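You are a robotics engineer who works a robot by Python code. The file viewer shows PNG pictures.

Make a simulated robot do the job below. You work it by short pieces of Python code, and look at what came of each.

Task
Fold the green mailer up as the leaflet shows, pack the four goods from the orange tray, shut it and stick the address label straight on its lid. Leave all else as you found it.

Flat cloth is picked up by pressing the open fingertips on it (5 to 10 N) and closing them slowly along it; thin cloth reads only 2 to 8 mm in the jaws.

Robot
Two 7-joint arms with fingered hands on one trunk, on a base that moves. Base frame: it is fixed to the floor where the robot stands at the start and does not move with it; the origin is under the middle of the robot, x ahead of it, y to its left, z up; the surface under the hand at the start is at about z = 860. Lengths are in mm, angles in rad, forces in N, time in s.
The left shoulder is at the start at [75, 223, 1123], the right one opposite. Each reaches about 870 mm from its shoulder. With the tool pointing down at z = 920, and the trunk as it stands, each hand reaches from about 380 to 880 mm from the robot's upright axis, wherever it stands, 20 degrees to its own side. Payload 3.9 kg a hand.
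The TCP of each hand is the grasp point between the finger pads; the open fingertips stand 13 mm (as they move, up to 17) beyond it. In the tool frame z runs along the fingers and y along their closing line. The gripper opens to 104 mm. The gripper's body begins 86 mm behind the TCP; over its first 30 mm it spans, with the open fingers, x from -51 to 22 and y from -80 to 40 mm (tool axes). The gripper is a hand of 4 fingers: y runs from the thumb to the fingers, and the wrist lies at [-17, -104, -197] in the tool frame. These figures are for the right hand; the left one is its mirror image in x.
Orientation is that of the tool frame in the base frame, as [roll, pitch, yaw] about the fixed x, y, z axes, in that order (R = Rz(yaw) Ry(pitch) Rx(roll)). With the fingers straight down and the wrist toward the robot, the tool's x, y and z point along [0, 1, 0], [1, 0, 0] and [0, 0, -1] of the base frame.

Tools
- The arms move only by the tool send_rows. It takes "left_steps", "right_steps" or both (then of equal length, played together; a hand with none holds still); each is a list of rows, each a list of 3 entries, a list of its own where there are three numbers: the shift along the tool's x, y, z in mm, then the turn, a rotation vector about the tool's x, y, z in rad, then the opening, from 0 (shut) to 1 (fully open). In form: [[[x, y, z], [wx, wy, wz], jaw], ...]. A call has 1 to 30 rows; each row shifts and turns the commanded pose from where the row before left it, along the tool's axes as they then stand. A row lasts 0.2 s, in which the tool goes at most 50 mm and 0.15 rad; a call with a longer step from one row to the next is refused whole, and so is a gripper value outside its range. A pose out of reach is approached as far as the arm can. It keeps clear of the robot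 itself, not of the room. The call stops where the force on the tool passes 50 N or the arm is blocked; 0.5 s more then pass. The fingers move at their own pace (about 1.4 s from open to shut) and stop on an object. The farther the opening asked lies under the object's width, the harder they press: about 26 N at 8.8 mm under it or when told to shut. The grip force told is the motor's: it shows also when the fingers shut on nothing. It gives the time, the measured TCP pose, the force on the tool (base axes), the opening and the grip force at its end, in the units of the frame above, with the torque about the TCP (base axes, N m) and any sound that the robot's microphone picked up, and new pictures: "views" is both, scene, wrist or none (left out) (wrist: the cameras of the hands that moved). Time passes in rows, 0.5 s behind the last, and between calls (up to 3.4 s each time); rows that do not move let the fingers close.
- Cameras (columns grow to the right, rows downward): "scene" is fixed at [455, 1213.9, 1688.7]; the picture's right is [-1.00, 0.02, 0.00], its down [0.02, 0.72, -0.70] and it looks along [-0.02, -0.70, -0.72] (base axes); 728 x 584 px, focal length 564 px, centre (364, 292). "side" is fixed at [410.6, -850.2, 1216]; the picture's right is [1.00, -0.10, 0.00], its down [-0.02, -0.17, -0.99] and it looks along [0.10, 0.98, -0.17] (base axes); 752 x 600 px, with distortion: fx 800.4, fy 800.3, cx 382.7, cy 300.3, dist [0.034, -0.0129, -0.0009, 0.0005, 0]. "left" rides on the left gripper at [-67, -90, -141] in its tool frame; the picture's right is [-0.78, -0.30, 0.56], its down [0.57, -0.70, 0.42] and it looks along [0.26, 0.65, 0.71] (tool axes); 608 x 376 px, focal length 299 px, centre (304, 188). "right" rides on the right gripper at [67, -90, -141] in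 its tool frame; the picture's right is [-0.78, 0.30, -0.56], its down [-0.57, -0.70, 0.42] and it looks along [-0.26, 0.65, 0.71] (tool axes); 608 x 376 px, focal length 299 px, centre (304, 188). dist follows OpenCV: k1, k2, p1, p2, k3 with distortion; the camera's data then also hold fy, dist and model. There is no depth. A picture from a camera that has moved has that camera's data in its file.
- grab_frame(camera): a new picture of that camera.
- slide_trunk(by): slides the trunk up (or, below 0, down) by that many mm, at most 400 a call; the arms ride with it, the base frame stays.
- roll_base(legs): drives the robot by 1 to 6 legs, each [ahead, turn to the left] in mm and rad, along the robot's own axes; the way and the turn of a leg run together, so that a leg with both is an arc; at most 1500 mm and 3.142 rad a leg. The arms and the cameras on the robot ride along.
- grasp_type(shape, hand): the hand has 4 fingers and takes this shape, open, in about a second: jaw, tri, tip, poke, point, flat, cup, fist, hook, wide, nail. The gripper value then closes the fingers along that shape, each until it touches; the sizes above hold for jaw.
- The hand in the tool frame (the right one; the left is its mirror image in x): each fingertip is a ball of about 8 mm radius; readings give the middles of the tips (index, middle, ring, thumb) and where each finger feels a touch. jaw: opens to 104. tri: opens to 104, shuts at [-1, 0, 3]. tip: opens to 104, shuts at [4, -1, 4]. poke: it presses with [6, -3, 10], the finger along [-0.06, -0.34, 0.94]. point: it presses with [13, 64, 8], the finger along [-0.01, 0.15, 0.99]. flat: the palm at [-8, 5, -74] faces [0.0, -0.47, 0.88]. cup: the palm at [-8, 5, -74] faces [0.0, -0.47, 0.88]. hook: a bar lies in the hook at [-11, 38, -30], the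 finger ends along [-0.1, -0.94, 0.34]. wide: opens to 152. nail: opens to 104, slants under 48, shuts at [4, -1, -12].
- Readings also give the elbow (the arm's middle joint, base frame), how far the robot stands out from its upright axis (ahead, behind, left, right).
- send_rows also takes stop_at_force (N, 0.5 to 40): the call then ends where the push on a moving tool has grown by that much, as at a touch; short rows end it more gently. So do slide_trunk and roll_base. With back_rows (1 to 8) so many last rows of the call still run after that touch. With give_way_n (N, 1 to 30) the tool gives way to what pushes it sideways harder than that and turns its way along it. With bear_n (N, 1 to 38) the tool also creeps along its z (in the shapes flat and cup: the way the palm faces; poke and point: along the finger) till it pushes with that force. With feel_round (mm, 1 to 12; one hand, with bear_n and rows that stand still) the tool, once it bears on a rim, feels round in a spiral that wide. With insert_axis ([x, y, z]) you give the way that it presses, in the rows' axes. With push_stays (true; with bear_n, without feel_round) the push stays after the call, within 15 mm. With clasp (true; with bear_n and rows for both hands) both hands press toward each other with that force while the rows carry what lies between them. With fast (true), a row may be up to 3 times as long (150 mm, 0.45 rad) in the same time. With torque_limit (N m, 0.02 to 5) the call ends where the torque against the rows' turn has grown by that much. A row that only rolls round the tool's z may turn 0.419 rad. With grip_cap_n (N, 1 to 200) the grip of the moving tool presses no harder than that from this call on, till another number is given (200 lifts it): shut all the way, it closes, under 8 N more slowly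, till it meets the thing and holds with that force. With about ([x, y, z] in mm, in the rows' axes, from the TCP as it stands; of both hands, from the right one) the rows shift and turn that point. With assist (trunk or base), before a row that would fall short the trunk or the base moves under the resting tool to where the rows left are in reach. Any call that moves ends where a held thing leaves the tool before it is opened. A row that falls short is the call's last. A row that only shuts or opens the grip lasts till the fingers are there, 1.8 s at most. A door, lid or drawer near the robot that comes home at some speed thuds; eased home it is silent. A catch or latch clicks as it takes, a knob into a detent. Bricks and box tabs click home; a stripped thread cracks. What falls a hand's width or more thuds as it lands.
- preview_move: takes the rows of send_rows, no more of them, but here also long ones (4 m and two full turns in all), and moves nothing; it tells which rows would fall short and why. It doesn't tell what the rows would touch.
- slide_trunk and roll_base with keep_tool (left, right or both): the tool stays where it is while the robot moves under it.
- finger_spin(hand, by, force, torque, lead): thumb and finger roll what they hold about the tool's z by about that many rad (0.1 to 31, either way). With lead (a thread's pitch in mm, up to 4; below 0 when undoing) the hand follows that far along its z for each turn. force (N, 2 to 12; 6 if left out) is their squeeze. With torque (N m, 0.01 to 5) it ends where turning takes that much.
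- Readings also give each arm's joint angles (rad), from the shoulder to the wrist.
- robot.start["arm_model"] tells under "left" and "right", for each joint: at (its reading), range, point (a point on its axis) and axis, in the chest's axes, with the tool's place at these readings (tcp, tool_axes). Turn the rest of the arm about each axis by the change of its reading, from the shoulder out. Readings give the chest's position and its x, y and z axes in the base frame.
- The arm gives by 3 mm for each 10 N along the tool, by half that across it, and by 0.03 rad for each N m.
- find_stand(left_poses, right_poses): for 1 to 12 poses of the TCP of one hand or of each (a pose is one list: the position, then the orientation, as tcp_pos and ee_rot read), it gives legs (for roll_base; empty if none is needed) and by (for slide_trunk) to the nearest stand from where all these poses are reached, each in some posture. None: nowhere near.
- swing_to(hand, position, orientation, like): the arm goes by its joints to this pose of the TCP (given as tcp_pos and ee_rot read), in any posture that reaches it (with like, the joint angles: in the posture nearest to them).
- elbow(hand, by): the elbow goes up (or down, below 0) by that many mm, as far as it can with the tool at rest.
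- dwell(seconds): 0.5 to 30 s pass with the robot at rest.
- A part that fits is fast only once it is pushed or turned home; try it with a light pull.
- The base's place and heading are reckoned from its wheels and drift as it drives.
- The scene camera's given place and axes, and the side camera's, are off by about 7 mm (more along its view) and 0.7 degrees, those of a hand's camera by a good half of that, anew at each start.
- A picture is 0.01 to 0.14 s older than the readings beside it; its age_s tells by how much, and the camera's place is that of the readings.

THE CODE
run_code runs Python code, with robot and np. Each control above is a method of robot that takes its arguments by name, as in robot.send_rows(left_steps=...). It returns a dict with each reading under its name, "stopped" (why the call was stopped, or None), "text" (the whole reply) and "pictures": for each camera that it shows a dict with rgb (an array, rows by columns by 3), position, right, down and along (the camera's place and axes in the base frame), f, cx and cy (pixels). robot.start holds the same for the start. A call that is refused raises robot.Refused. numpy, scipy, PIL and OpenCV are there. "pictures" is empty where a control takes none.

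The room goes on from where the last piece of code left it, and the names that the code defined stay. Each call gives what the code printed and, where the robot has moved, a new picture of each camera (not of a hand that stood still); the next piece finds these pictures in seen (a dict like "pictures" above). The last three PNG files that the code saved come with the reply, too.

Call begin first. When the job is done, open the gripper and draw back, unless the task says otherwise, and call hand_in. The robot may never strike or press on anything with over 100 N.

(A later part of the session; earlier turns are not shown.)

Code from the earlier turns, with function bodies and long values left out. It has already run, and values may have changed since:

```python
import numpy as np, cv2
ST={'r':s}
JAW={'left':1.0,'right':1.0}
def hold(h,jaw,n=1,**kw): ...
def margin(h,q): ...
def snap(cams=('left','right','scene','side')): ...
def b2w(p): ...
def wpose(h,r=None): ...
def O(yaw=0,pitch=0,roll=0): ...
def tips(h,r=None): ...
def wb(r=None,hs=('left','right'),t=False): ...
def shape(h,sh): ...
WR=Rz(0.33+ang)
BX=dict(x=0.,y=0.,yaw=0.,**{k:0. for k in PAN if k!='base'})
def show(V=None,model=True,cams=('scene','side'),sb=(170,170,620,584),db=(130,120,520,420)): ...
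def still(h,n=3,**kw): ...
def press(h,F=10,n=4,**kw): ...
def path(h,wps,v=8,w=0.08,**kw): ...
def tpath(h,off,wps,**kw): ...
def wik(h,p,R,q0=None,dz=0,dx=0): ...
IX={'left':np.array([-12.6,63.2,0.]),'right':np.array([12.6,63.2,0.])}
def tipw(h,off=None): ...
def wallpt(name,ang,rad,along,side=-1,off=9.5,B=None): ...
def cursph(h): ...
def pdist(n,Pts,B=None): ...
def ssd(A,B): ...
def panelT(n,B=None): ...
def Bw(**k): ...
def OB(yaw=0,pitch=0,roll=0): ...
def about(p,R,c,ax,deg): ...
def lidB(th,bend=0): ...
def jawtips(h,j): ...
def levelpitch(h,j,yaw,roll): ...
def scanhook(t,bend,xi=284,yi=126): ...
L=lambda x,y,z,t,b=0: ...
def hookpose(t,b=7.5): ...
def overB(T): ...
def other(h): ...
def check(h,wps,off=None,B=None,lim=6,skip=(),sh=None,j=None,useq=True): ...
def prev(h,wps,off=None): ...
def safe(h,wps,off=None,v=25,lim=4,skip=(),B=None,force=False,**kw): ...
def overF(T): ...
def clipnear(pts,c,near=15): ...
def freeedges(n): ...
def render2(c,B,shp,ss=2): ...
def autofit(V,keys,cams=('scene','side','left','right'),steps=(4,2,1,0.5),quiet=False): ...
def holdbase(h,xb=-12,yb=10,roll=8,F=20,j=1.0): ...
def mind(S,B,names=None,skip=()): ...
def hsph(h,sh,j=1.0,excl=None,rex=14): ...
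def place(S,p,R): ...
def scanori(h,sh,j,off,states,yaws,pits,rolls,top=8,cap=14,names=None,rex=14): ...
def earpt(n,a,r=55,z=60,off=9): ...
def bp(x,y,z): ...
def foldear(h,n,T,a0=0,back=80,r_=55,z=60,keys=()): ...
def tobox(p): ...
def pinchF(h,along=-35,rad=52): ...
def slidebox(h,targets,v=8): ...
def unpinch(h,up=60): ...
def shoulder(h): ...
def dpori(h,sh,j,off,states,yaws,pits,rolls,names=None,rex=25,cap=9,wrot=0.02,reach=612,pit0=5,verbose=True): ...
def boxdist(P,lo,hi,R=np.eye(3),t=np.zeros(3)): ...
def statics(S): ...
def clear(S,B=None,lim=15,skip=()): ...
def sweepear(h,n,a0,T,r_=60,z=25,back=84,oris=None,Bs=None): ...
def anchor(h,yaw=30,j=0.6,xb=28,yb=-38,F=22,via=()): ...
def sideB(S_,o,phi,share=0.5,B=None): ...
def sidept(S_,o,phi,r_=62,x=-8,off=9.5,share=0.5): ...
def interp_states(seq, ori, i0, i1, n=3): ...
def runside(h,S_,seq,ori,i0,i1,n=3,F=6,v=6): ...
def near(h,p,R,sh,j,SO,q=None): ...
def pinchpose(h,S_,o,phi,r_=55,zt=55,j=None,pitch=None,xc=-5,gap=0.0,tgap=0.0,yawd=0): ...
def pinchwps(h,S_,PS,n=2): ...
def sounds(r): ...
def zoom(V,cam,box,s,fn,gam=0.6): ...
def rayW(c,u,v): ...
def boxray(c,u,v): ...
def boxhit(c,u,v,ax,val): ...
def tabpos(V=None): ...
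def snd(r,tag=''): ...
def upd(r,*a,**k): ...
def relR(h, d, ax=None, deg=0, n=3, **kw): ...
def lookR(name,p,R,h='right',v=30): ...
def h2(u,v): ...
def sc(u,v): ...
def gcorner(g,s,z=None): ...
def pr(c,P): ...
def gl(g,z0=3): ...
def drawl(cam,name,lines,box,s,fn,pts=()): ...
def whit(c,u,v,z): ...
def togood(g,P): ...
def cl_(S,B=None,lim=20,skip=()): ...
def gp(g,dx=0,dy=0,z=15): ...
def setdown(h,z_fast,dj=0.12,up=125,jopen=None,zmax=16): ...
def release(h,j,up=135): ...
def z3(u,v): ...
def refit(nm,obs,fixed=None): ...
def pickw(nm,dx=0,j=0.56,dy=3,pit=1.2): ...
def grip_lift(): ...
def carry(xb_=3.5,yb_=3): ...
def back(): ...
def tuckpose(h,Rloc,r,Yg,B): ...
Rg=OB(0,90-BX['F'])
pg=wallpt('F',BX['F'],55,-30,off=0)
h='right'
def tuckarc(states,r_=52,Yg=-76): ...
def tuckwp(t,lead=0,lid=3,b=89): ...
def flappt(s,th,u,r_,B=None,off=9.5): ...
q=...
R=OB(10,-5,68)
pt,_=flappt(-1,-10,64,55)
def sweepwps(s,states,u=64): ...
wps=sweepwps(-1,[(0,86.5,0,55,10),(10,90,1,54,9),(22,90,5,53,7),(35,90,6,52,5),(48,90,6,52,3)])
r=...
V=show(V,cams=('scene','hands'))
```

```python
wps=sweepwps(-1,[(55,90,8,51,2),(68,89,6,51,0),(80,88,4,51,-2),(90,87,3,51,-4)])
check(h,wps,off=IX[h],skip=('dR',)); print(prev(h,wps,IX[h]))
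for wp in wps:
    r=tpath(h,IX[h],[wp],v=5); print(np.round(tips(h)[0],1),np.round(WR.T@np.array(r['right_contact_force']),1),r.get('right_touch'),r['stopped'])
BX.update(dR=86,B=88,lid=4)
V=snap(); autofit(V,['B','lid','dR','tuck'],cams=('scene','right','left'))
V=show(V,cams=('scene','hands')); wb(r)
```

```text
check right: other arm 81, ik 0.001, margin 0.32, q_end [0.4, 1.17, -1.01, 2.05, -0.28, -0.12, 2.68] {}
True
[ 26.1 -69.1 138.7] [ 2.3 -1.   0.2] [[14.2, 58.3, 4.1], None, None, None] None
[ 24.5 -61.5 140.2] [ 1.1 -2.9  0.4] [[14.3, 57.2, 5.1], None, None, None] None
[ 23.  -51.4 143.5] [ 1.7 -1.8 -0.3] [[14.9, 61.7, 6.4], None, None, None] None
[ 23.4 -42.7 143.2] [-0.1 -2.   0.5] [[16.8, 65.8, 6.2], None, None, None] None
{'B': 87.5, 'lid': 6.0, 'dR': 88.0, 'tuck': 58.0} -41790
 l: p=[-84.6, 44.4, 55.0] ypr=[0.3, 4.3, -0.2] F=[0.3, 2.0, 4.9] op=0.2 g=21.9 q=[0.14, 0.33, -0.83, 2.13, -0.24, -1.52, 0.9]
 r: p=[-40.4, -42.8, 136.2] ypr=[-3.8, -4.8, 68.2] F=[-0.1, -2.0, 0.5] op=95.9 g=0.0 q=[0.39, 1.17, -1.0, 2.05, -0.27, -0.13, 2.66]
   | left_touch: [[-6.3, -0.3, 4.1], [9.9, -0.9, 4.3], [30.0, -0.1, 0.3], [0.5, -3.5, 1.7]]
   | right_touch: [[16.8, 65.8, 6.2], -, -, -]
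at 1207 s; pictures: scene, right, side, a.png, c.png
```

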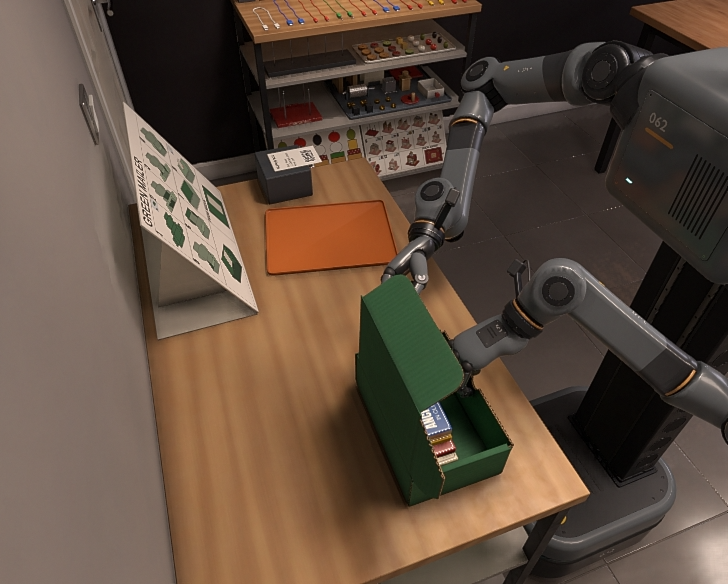

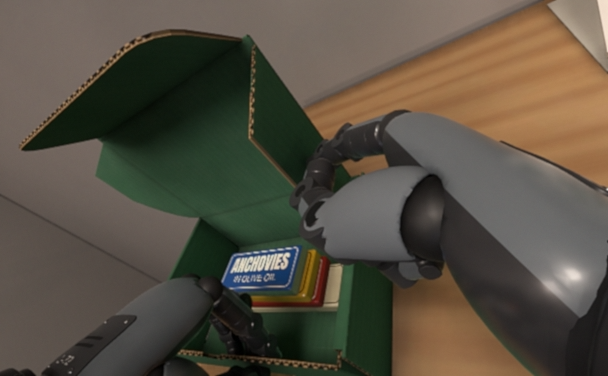

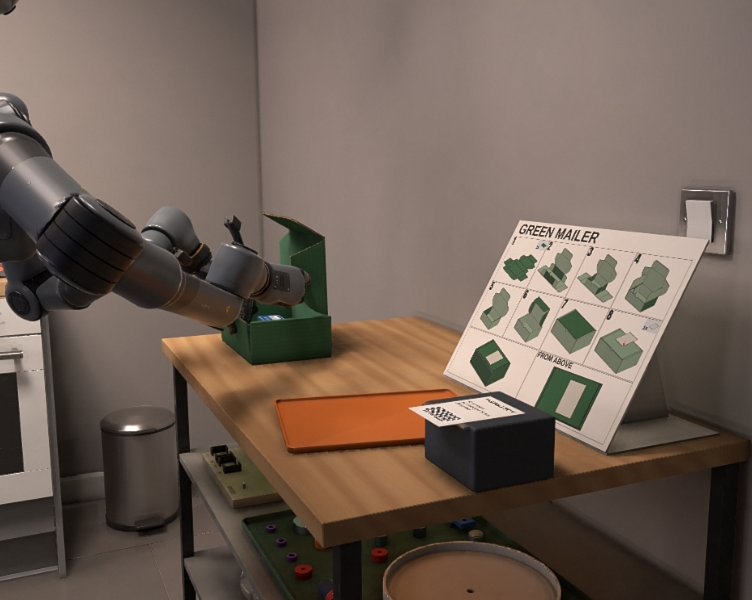

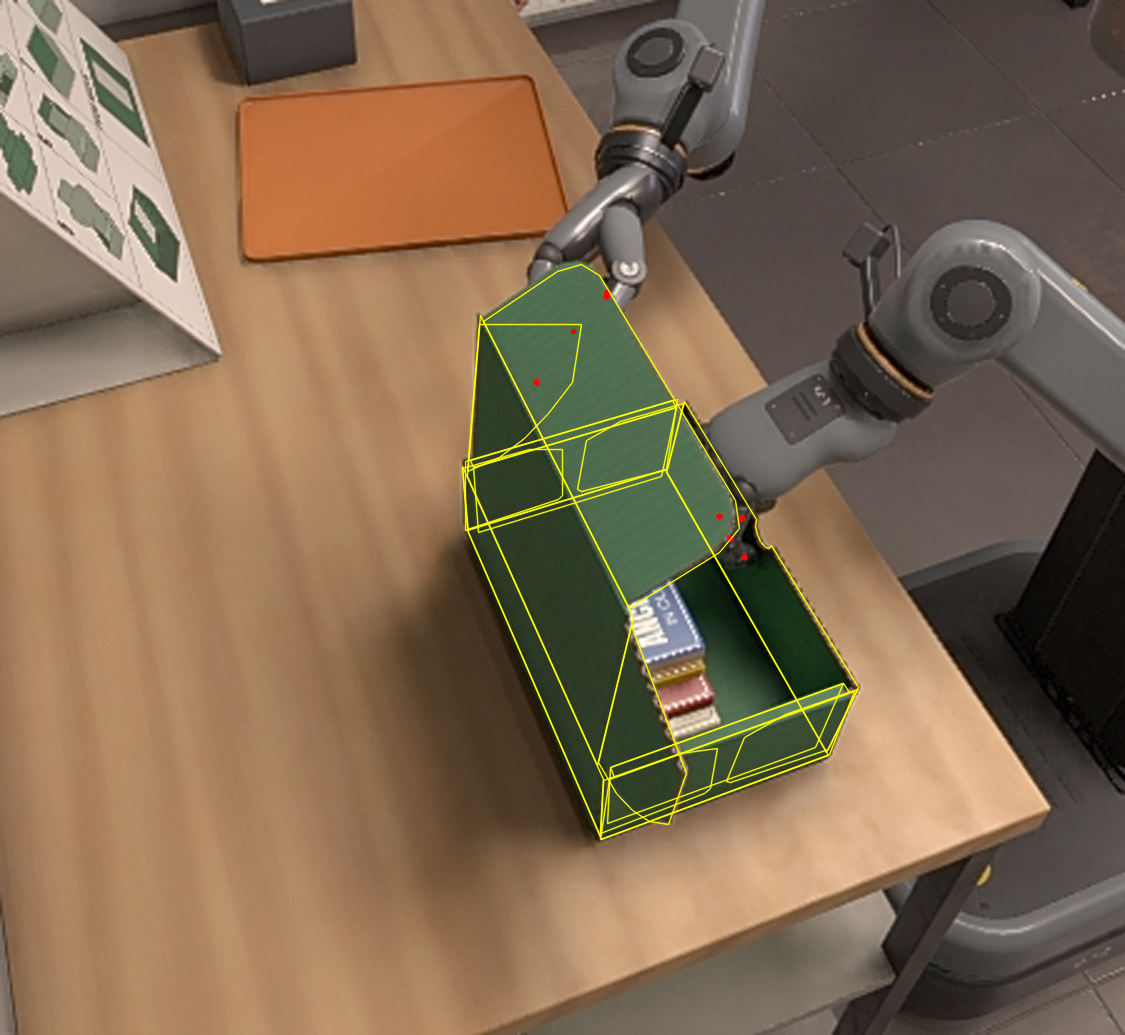

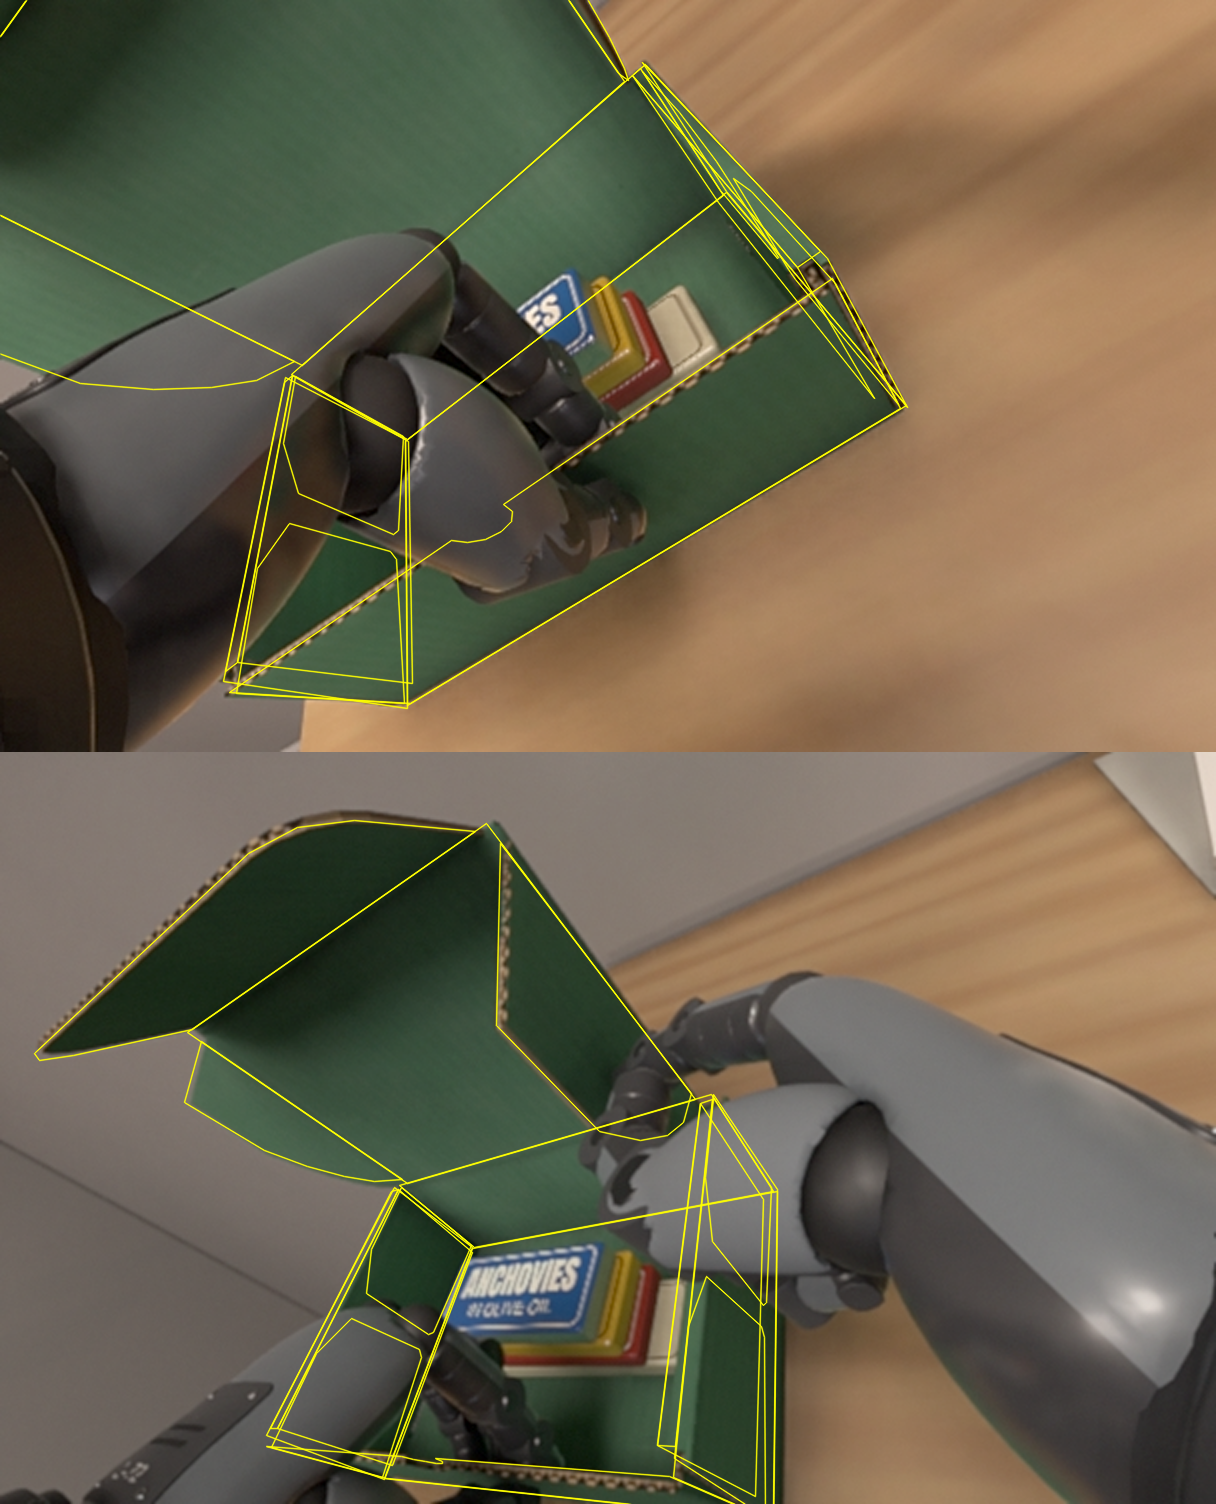

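```python
pt=tipw(h,IX[h]); R=wpose(h)[1]
r=tpath(h,IX[h],[(pt+np.array([0,-55,0]),R)],v=8)
r=safe(h,[(np.array([-50,-150,200.]),O(5,5,35)),(np.array([-50,-150,215.]),O(15,5,5))],v=25,skip=('dR',)); wb(r,[h])
r=unpinch('left',up=85); wb(r,['left'])
BX.update(dR=58,B=86.5,lid=2)
V=snap(); autofit(V,['x','y','yaw','B','lid','dR','tuck','F'])
V=show(V,db=(130,100,520,400))
```

```text
check right: other arm 134, ik 0.001, margin 0.03, q_end [2.3, 1.52, -2.53, 2.46, 0.71, -0.57, 1.56] {}
 r: p=[-50.6, -149.0, 215.3] ypr=[14.9, 5.0, 5.3] F=[-0.5, 0.1, -0.5] op=0.1 g=0.1 q=[2.0, 1.62, -2.2, 2.48, 0.78, -0.67, 1.43]
   | left_touch: [[-7.3, -0.1, 4.0], [10.8, 0.1, 4.6], [30.3, 0.4, 0.8], [0.4, -3.0, 1.8]]
 l: p=[-91.4, 42.8, 137.1] ypr=[0.3, 4.0, -0.1] F=[-0.5, 0.5, -0.1] op=50.6 g=0.1 q=[0.25, 0.25, -0.77, 2.26, -0.19, -1.77, 0.81]
{'x': -5.5, 'y': 75.5, 'yaw': -0.3, 'B': 90.5, 'lid': 2.0, 'dR': 51.5, 'tuck': 58.5, 'F': 85.5} -41266
at 1216 s; pictures: scene, right, left, side, a.png, b.png
```

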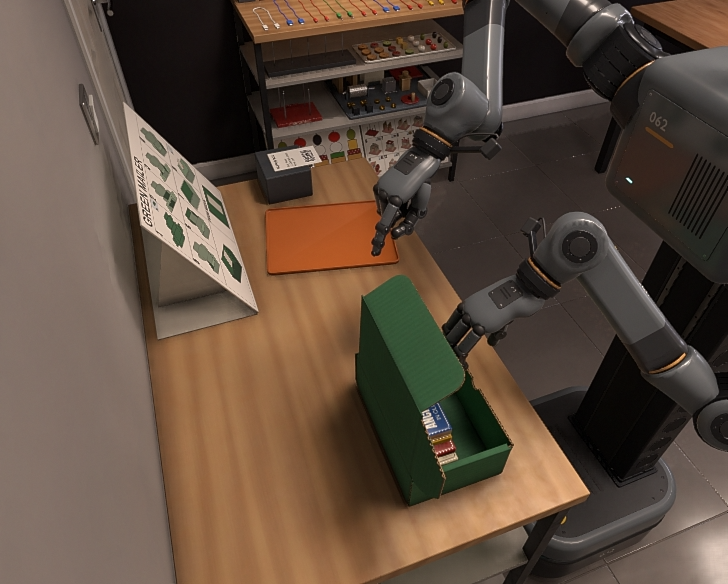

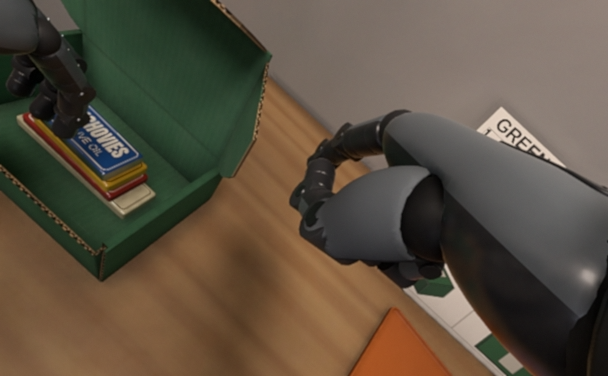

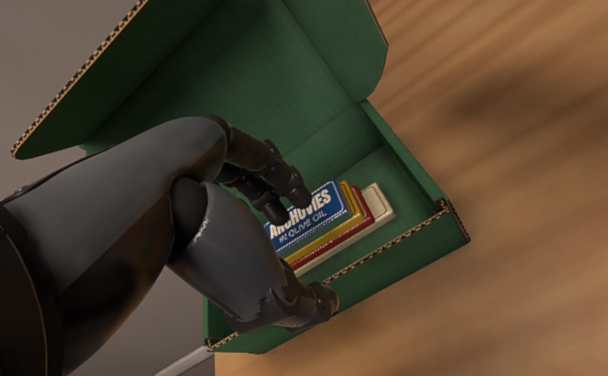

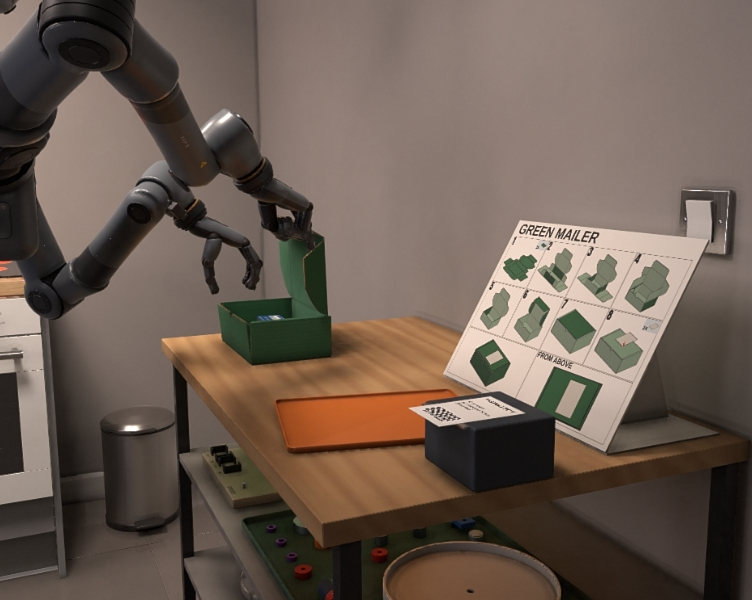

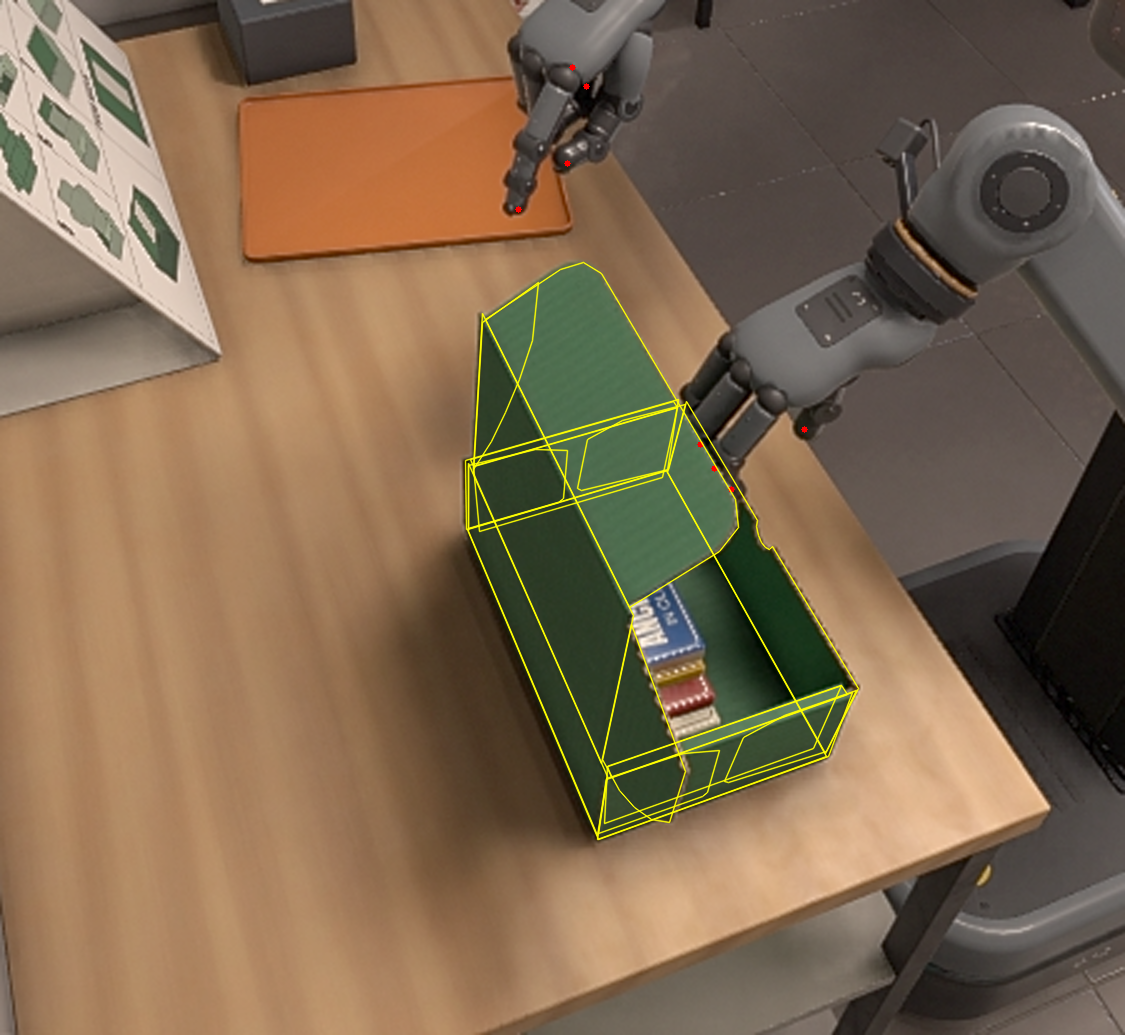

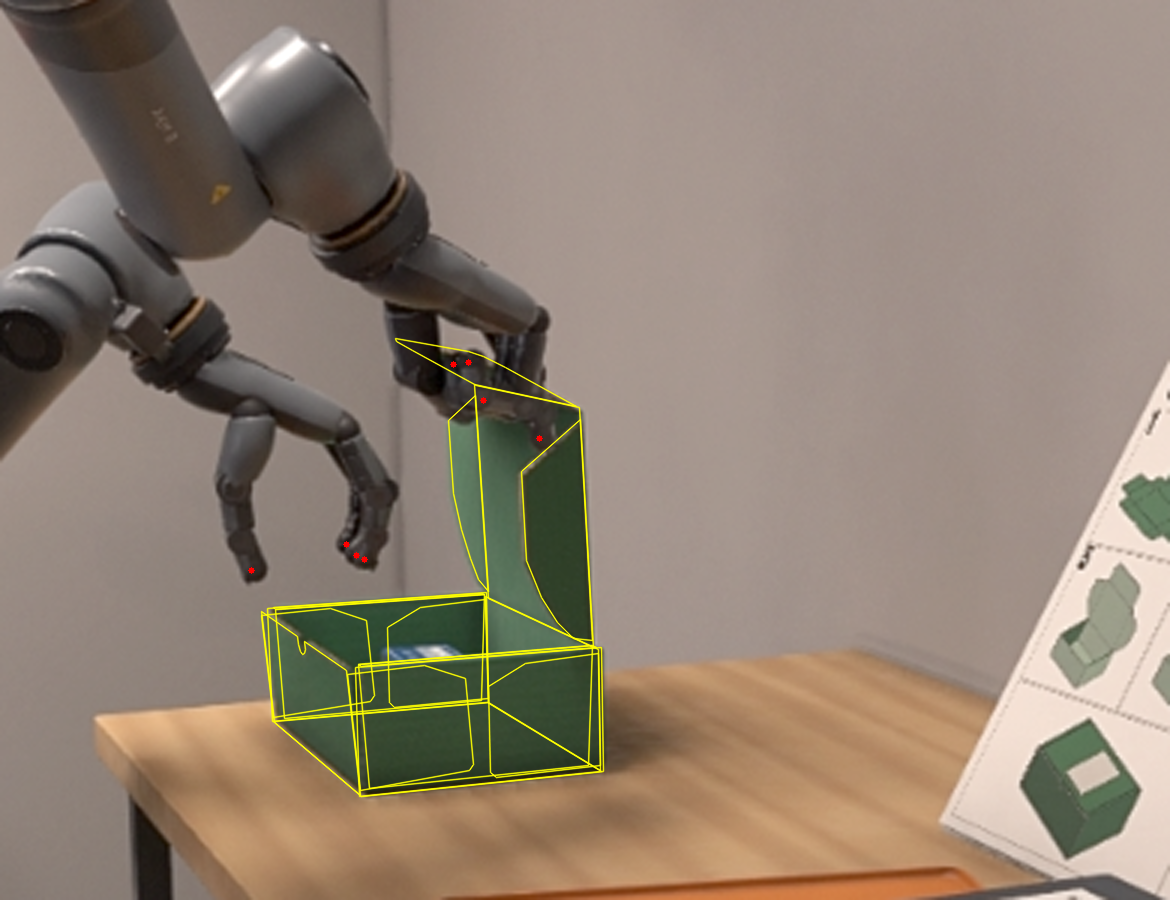

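```python
r=upd(robot.elbow(hand='right',by=-400)); wb(r,['right']); print(b2w(r['right_elbow']))
r=safe('left',[(np.array([-95,200,165.]),O(-5,3,-10)),(np.array([-55,315,190.]),O(-5,0,-40))],v=25); wb(r,['left'])
r=shape('left','point'); r=hold('left',1.0,1)
r=shape('right','jaw'); r=hold('right',0.5,4)
Rg=OB(0,90-BX['F']);pg=wallpt('F',BX['F'],55,20,off=0)
print(check('right',[(np.array([-90,-20,165.]),O(8,4,3)),(pg-Rg[:,2]*70,Rg),(pg,Rg)]))
q=np.array(ST['r']['left_joint angles'])
for wp in [(flappt(1,-10,64,55)[0]+np.array([-5,55,25]),OB(-10,-5,-68))]+sweepwps(1,[(0,86.5,2,55,10),(22,90,7,53,7),(48,90,9,52,3),(68,89,7,51,0),(90,87,5,51,-4)]):
    p=wp[0]-wp[1]@IX['left']; q,e=wik('left',p,wp[1],q); print(np.round(p),round(e,3),round(margin('left',q),2),q)
```

```text
l: p=[-91.2, 43.3, 136.8] ypr=[0.5, 4.0, -0.1] F=[-0.5, -0.0, -0.6] op=50.6 g=0.1 q=[0.25, 0.26, -0.78, 2.26, -0.19, -1.77, 0.82]
 r: p=[-50.0, -149.9, 215.9] ypr=[15.0, 4.8, 5.0] F=[0.7, -0.5, 0.1] op=0.1 g=0.1 q=[0.35, 0.9, -0.34, 2.43, 0.72, -1.48, 0.77]
   | right hand out of reach, approached as far as the arm can: row 1
Traceback (most recent call last):
  File "code165", line 1, in <module>
    r=upd(robot.elbow(hand='right',by=-400)); wb(r,['right']); print(b2w(r['right_elbow']))
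  File "code105", line 9, in upd
    return upd0(r,*a,**k)
  File "code20", line 8, in upd
    wb(r); raise Short('out of reach')
           ^^^^^^^^^^^^^^^^^^^^^^^^^^^
Short: out of reach
at 1219 s; pictures: scene, side
```

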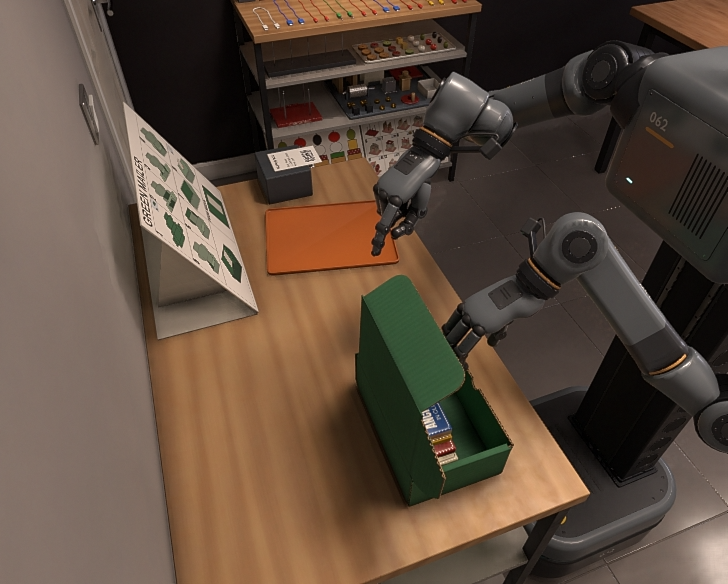

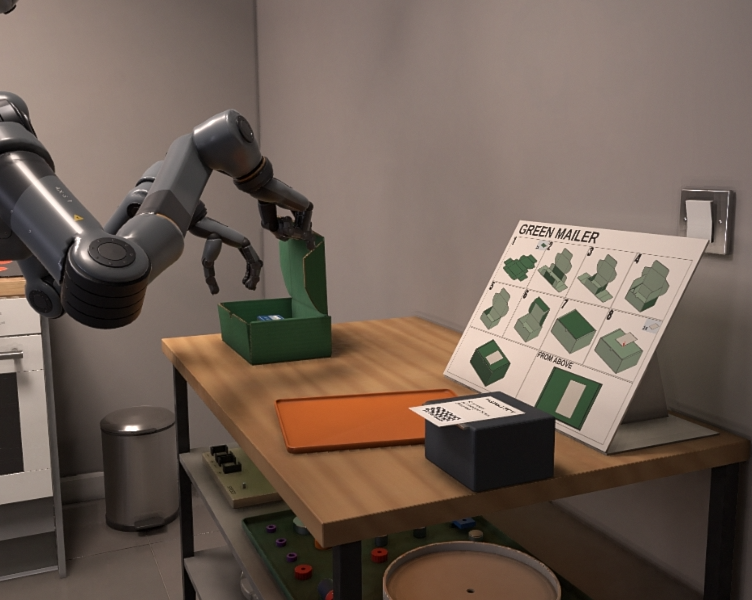

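```python
r=safe('left',[(np.array([-95,200,165.]),O(-5,3,-10)),(np.array([-55,315,190.]),O(-5,0,-40))],v=25); wb(r,['left'])
r=shape('left','point'); r=hold('left',1.0,1)
r=shape('right','jaw'); r=hold('right',0.5,4)
Rg=OB(0,90-BX['F']);pg=wallpt('F',BX['F'],55,20,off=0)
print(check('right',[(np.array([-90,-20,165.]),O(8,4,3)),(pg-Rg[:,2]*70,Rg),(pg,Rg)]))
q=np.array(ST['r']['left_joint angles'])
for wp in [(flappt(1,-10,64,55)[0]+np.array([-5,55,25]),OB(-10,-5,-68))]+sweepwps(1,[(0,86.5,2,55,10),(22,90,7,53,7),(48,90,9,52,3),(68,89,7,51,0),(90,87,5,51,-4)]):
    p=wp[0]-wp[1]@IX['left']; q,e=wik('left',p,wp[1],q); print(np.round(p),round(e,3),round(margin('left',q),2),q)
```

```text
check left: other arm 97, ik 0.001, margin 0.03, q_end [0.26, 0.25, 0.56, 2.07, 1.02, -1.87, 0.23] {}
 l: p=[-55.6, 316.1, 191.4] ypr=[-5.1, 0.1, -40.0] F=[-0.2, 0.3, 0.6] op=50.6 g=0.0 q=[0.16, 0.4, 0.48, 2.08, 1.16, -1.72, 0.3]
check right: other arm 175, ik 0.001, margin 0.07, q_end [0.7, 0.28, -1.26, 1.87, 0.02, -1.67, 1.47] {}
({}, 175.0798260525112, np.float64(0.0007093378207243534))
[ 21. 307. 163.] 0.0 0.3 [ 0.42  0.4   0.52  1.46  1.39 -1.71  0.26]
[ 27. 255. 137.] 0.0 0.38 [ 0.38  0.29  0.45  1.53  1.32 -1.63  0.26]
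[ -9. 249. 136.] 0.0 0.39 [ 0.24  0.23  0.46  1.74  1.31 -1.62  0.33]
[-33. 234. 132.] 0.0 0.44 [ 0.12  0.15  0.45  1.91  1.25 -1.57  0.38]
[-40. 217. 132.] 0.0 0.48 [ 0.07  0.09  0.41  2.    1.19 -1.52  0.42]
[-41. 194. 135.] 0.0 0.42 [ 0.01  0.02  0.34  2.09  1.08 -1.45  0.48]
at 1227 s; pictures: scene, right, left, side
```

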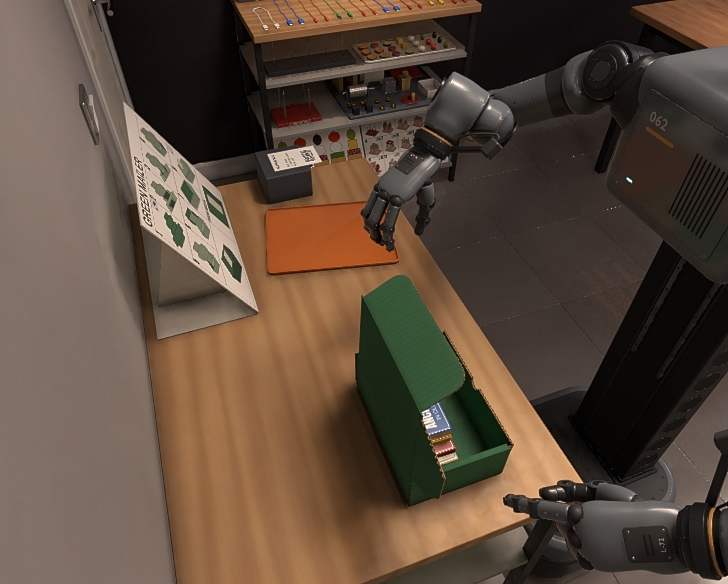

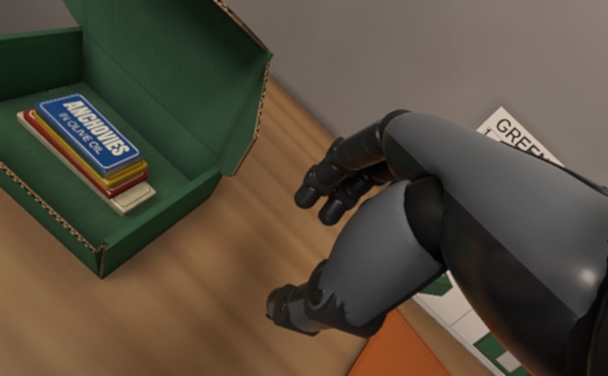

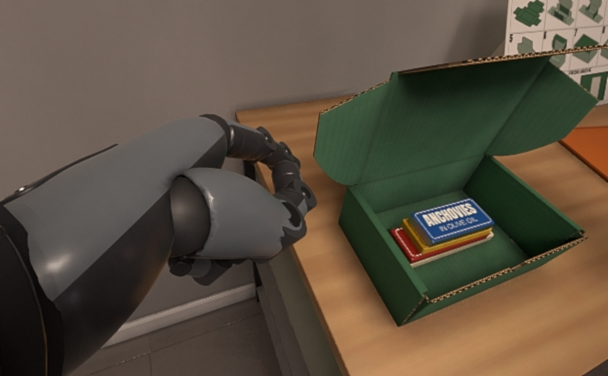

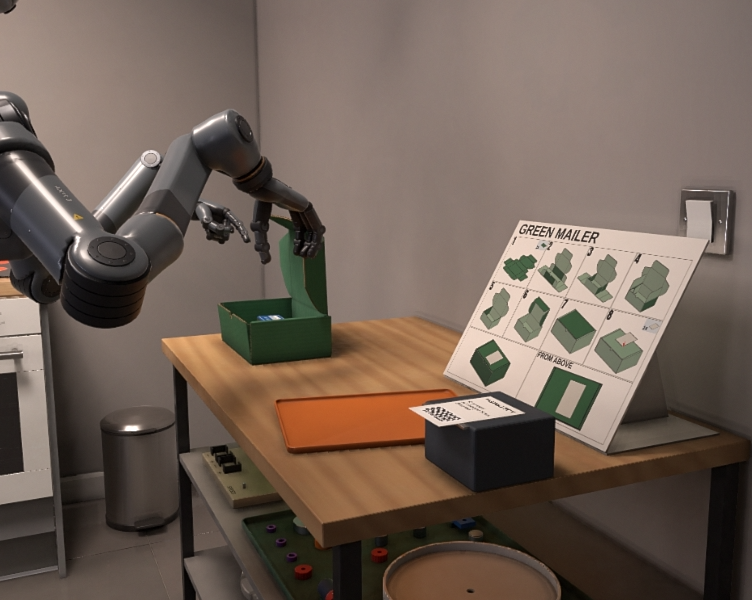

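```python
pg=wallpt('F',BX['F'],55,10,off=0)
r=safe('right',[(np.array([-90,-20,165.]),O(8,4,3)),(pg-Rg[:,2]*70,Rg)],v=25)
r=safe('right',[(pg,Rg)],v=15)
r=path('right',[(wpose('right')[0],None,0.25)]); r=hold('right',0.0,1,grip_cap_n=22); r=still('right',2)
r=press('right',7,4); wb(r,['right'])
h='left'; BX.update(B=88,lid=4.5)
R=OB(-10,-5,-68); pt=flappt(1,-10,64,55)[0]
r=safe(h,[(pt+np.array([-5,55,25]),R)],off=IX[h],v=20)
r=safe(h,[(pt,R)],off=IX[h],v=15,lim=0); wb(r,[h],t=True)
V=show(cams=('scene','hands'))
```

```text
check right: other arm 187, ik 0.000, margin 0.07, q_end [0.75, 0.28, -1.16, 2.01, 0.09, -1.84, 1.4] {}
check right: other arm 183, ik 0.001, margin 0.20, q_end [0.68, 0.3, -1.24, 1.9, 0.01, -1.67, 1.45] {}
 r: p=[-86.6, 86.0, 55.5] ypr=[0.1, 4.9, 0.2] F=[-1.9, -1.1, 7.9] op=0.0 g=22.1 q=[0.68, 0.3, -1.25, 1.9, -0.0, -1.66, 1.45]
   | left_mean force: [0.1, 0.02, -0.24]
   | right_mean force: [-0.49, -0.86, 5.2]
   | right_touch: [[7.2, 0.8, 2.5], [-10.5, 0.9, 4.2], [-30.0, 1.6, -1.0], [-0.5, -1.7, 2.4]]
check left: other arm 150, ik 0.000, margin 0.29, q_end [0.43, 0.4, 0.52, 1.44, 1.38, -1.71, 0.25] {}
check left: other arm 137, ik 0.001, margin 0.32, q_end [0.39, 0.29, 0.44, 1.52, 1.32, -1.62, 0.26] {}
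 l: p=[29.3, 252.8, 138.7] ypr=[-10.5, -5.1, -67.9] F=[0.3, 0.0, -0.9] op=0.0 g=0.1 q=[0.38, 0.3, 0.44, 1.53, 1.32, -1.62, 0.27]
    tips [[91.2, 236.6, 145.5], [33.3, 309.7, 149.6], [31.9, 321.4, 135.4], [64.3, 264.8, 162.4]]
   | right_touch: [[7.2, 0.5, 2.8], [-11.2, 1.4, 4.3], [-29.7, 1.1, -1.0], [-0.7, -2.4, 1.6]]
at 1240 s; pictures: scene, right, left, side, a.png, c.png
```

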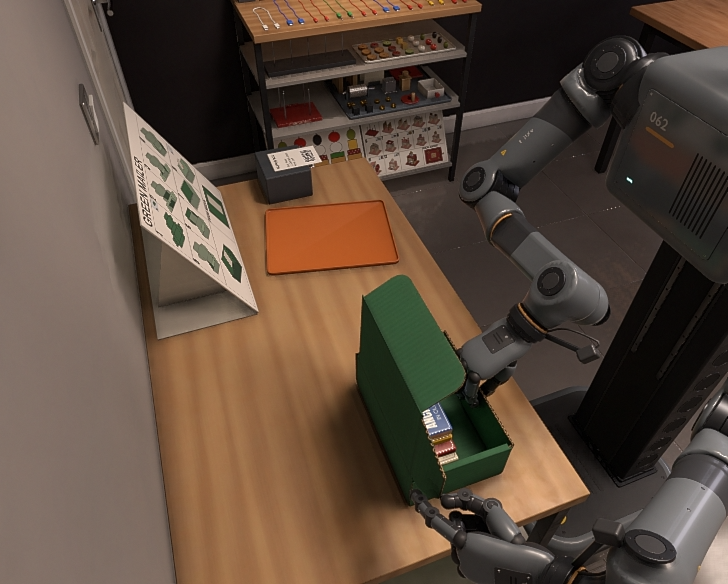

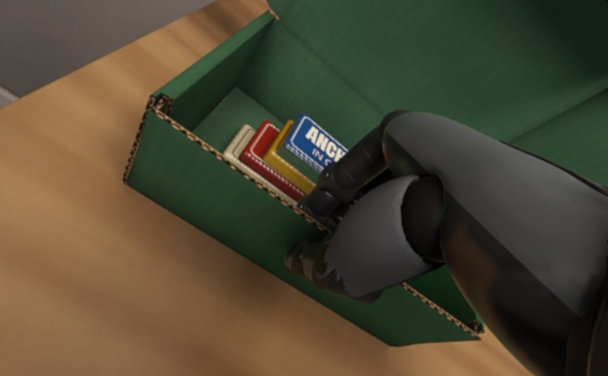

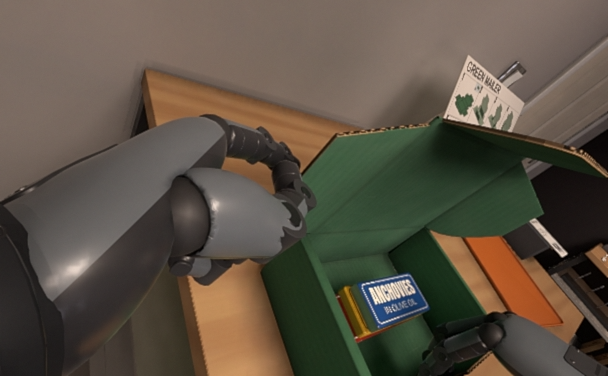

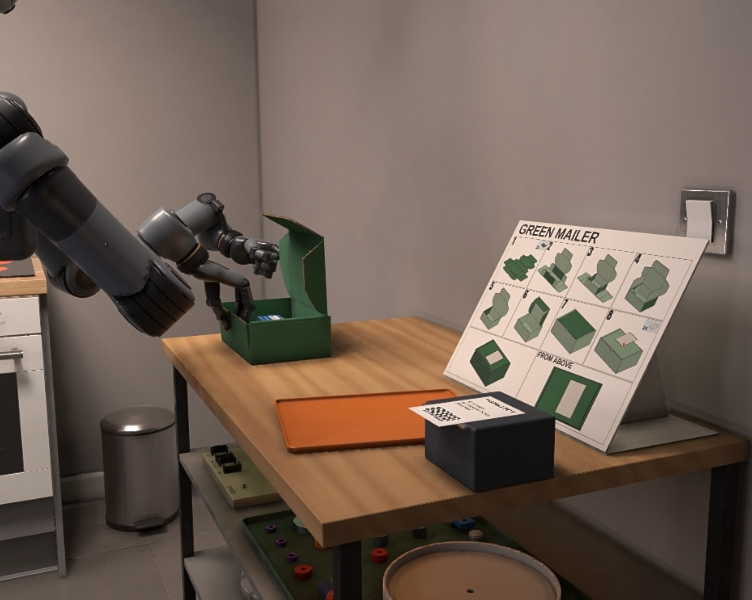

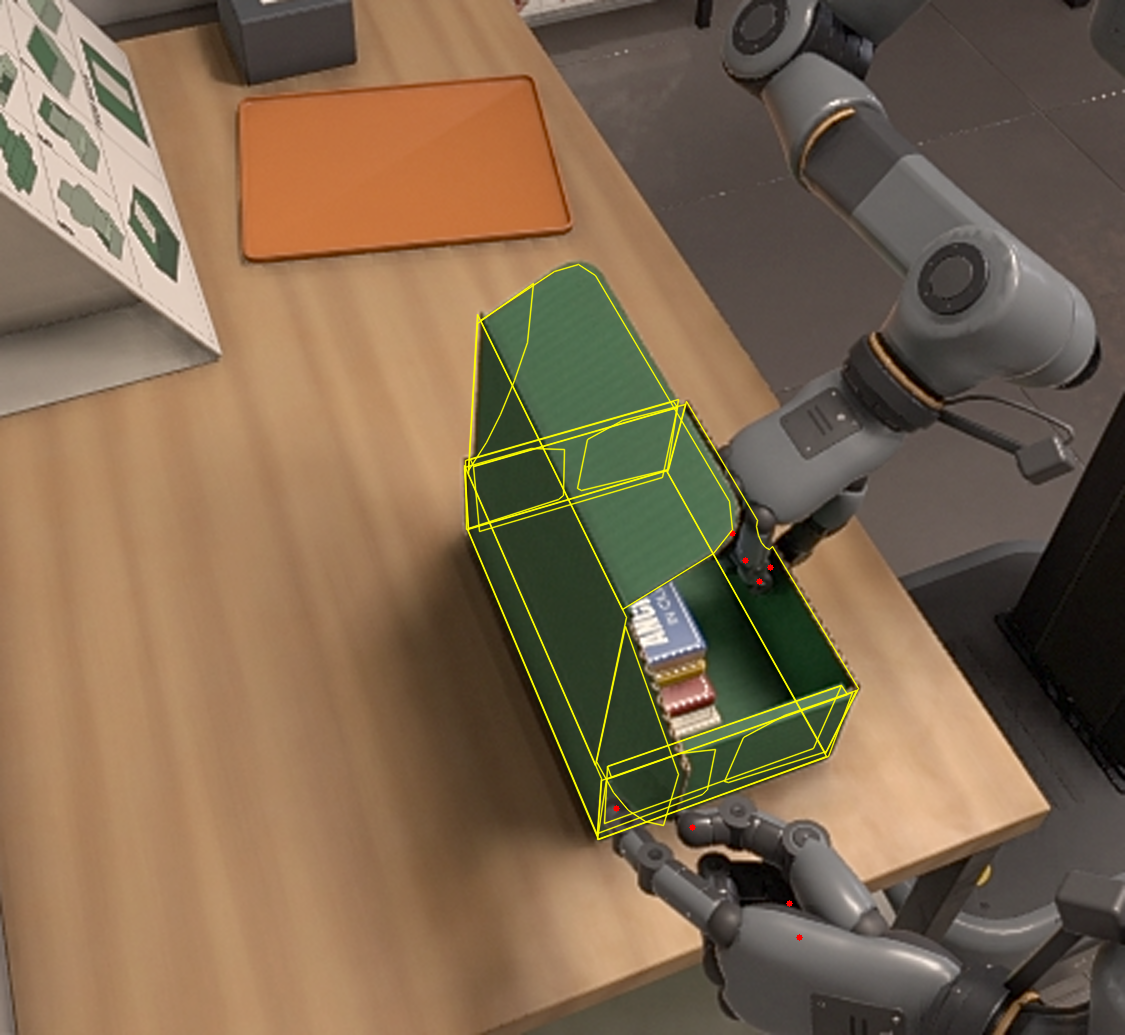

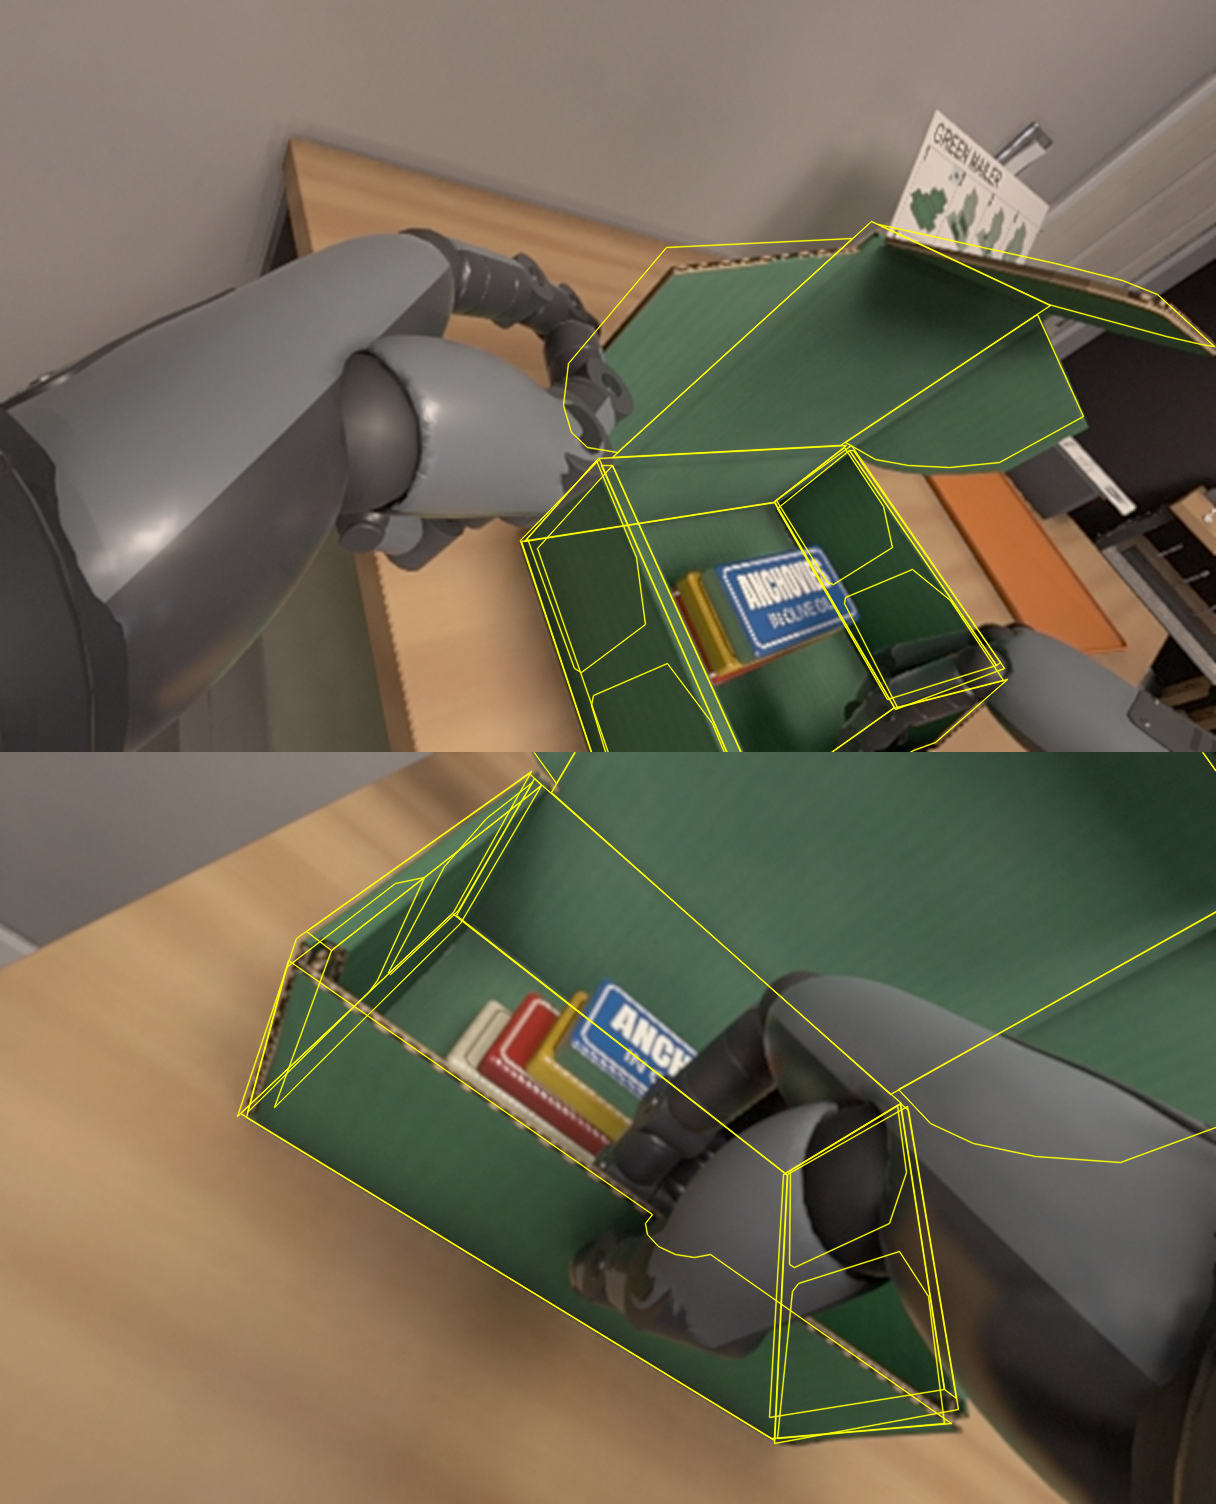

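```python
BX.update(yaw=0.2,x=-6.0,F=86)
wps=sweepwps(1,[(0,88,4,55,10),(10,90,4,54,9),(22,90,7,53,7),(35,90,8,52,5),(48,90,8,52,3),(58,90,8,51,2),(68,89,7,51,0),(80,88,6,51,-2),(90,87.5,6,51,-4)])
check(h,wps,off=IX[h],skip=('dL',)); print(prev(h,wps,IX[h]))
for wp in wps:
    r=tpath(h,IX[h],[wp],v=5); print(np.round(tips(h)[0],1),np.round(WR.T@np.array(r['left_contact_force']),1),r.get('left_touch'),r['stopped'])
    if np.linalg.norm(r['left_contact_force'])>8: break
BX.update(dL=88,B=88,lid=6)
V=snap(); autofit(V,['B','lid','dR','dL','tuck'])
V=show(V,cams=('scene','hands')); wb(r)
```

```text
check left: other arm 99, ik 0.001, margin 0.38, q_end [-0.0, 0.01, 0.34, 2.11, 1.08, -1.45, 0.47] {}
True
[ 80.1 239.7 144.3] [ 0.3 -0.1 -0.7] None None
[ 68.6 240.3 144.8] [ 1.  -0.7  1. ] [[-13.3, 57.4, 0.8], None, None, None] None
[ 54.1 236.7 140.4] [1.1 0.7 0.7] [[-12.6, 58.1, 3.0], None, None, None] None
[ 38.6 233.4 140.6] [ 2.4  2.5 -1. ] [[-13.0, 57.1, 3.1], None, None, None] None
[ 28.3 225.7 138.1] [ 2.7  1.6 -0.1] [[-13.0, 58.2, 5.1], None, None, None] None
[ 21.6 219.7 138.4] [ 2.7  1.  -1.2] [[-14.2, 59.1, 4.0], None, None, None] None
[ 22.  212.6 139. ] [1.  2.5 0.7] [[-13.7, 57.8, 6.2], None, None, None] None
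[ 21.7 205.  140. ] [ 0.5  1.3 -0.3] [[-14.5, 62.6, 4.9], None, None, None] None
[ 18.4 192.6 140.3] [ 0.3  2.2 -0.9] [[-17.1, 64.6, 6.7], None, None, None] None
{'B': 88.0, 'lid': 7.0, 'dR': 55.0, 'dL': 87.0, 'tuck': 57.5} -49243
 l: p=[-44.4, 193.2, 133.4] ypr=[4.1, -4.9, -68.1] F=[0.3, 2.2, -0.9] op=96.1 g=0.0 q=[-0.09, 0.23, 0.22, 2.12, 1.21, -1.26, 0.56]
 r: p=[-86.2, 86.0, 55.4] ypr=[0.1, 4.8, 0.2] F=[0.1, -3.3, 7.1] op=0.0 g=22.4 q=[0.67, 0.31, -1.25, 1.9, -0.0, -1.66, 1.45]
   | left_touch: [[-17.1, 64.6, 6.7], -, -, -]
   | right_touch: [[6.4, 0.2, 3.7], [-11.2, 0.9, 2.5], [-30.6, 0.8, 0.5], [0.0, -3.2, 1.8]]
at 1249 s; pictures: scene, left, side, a.png, c.png
```

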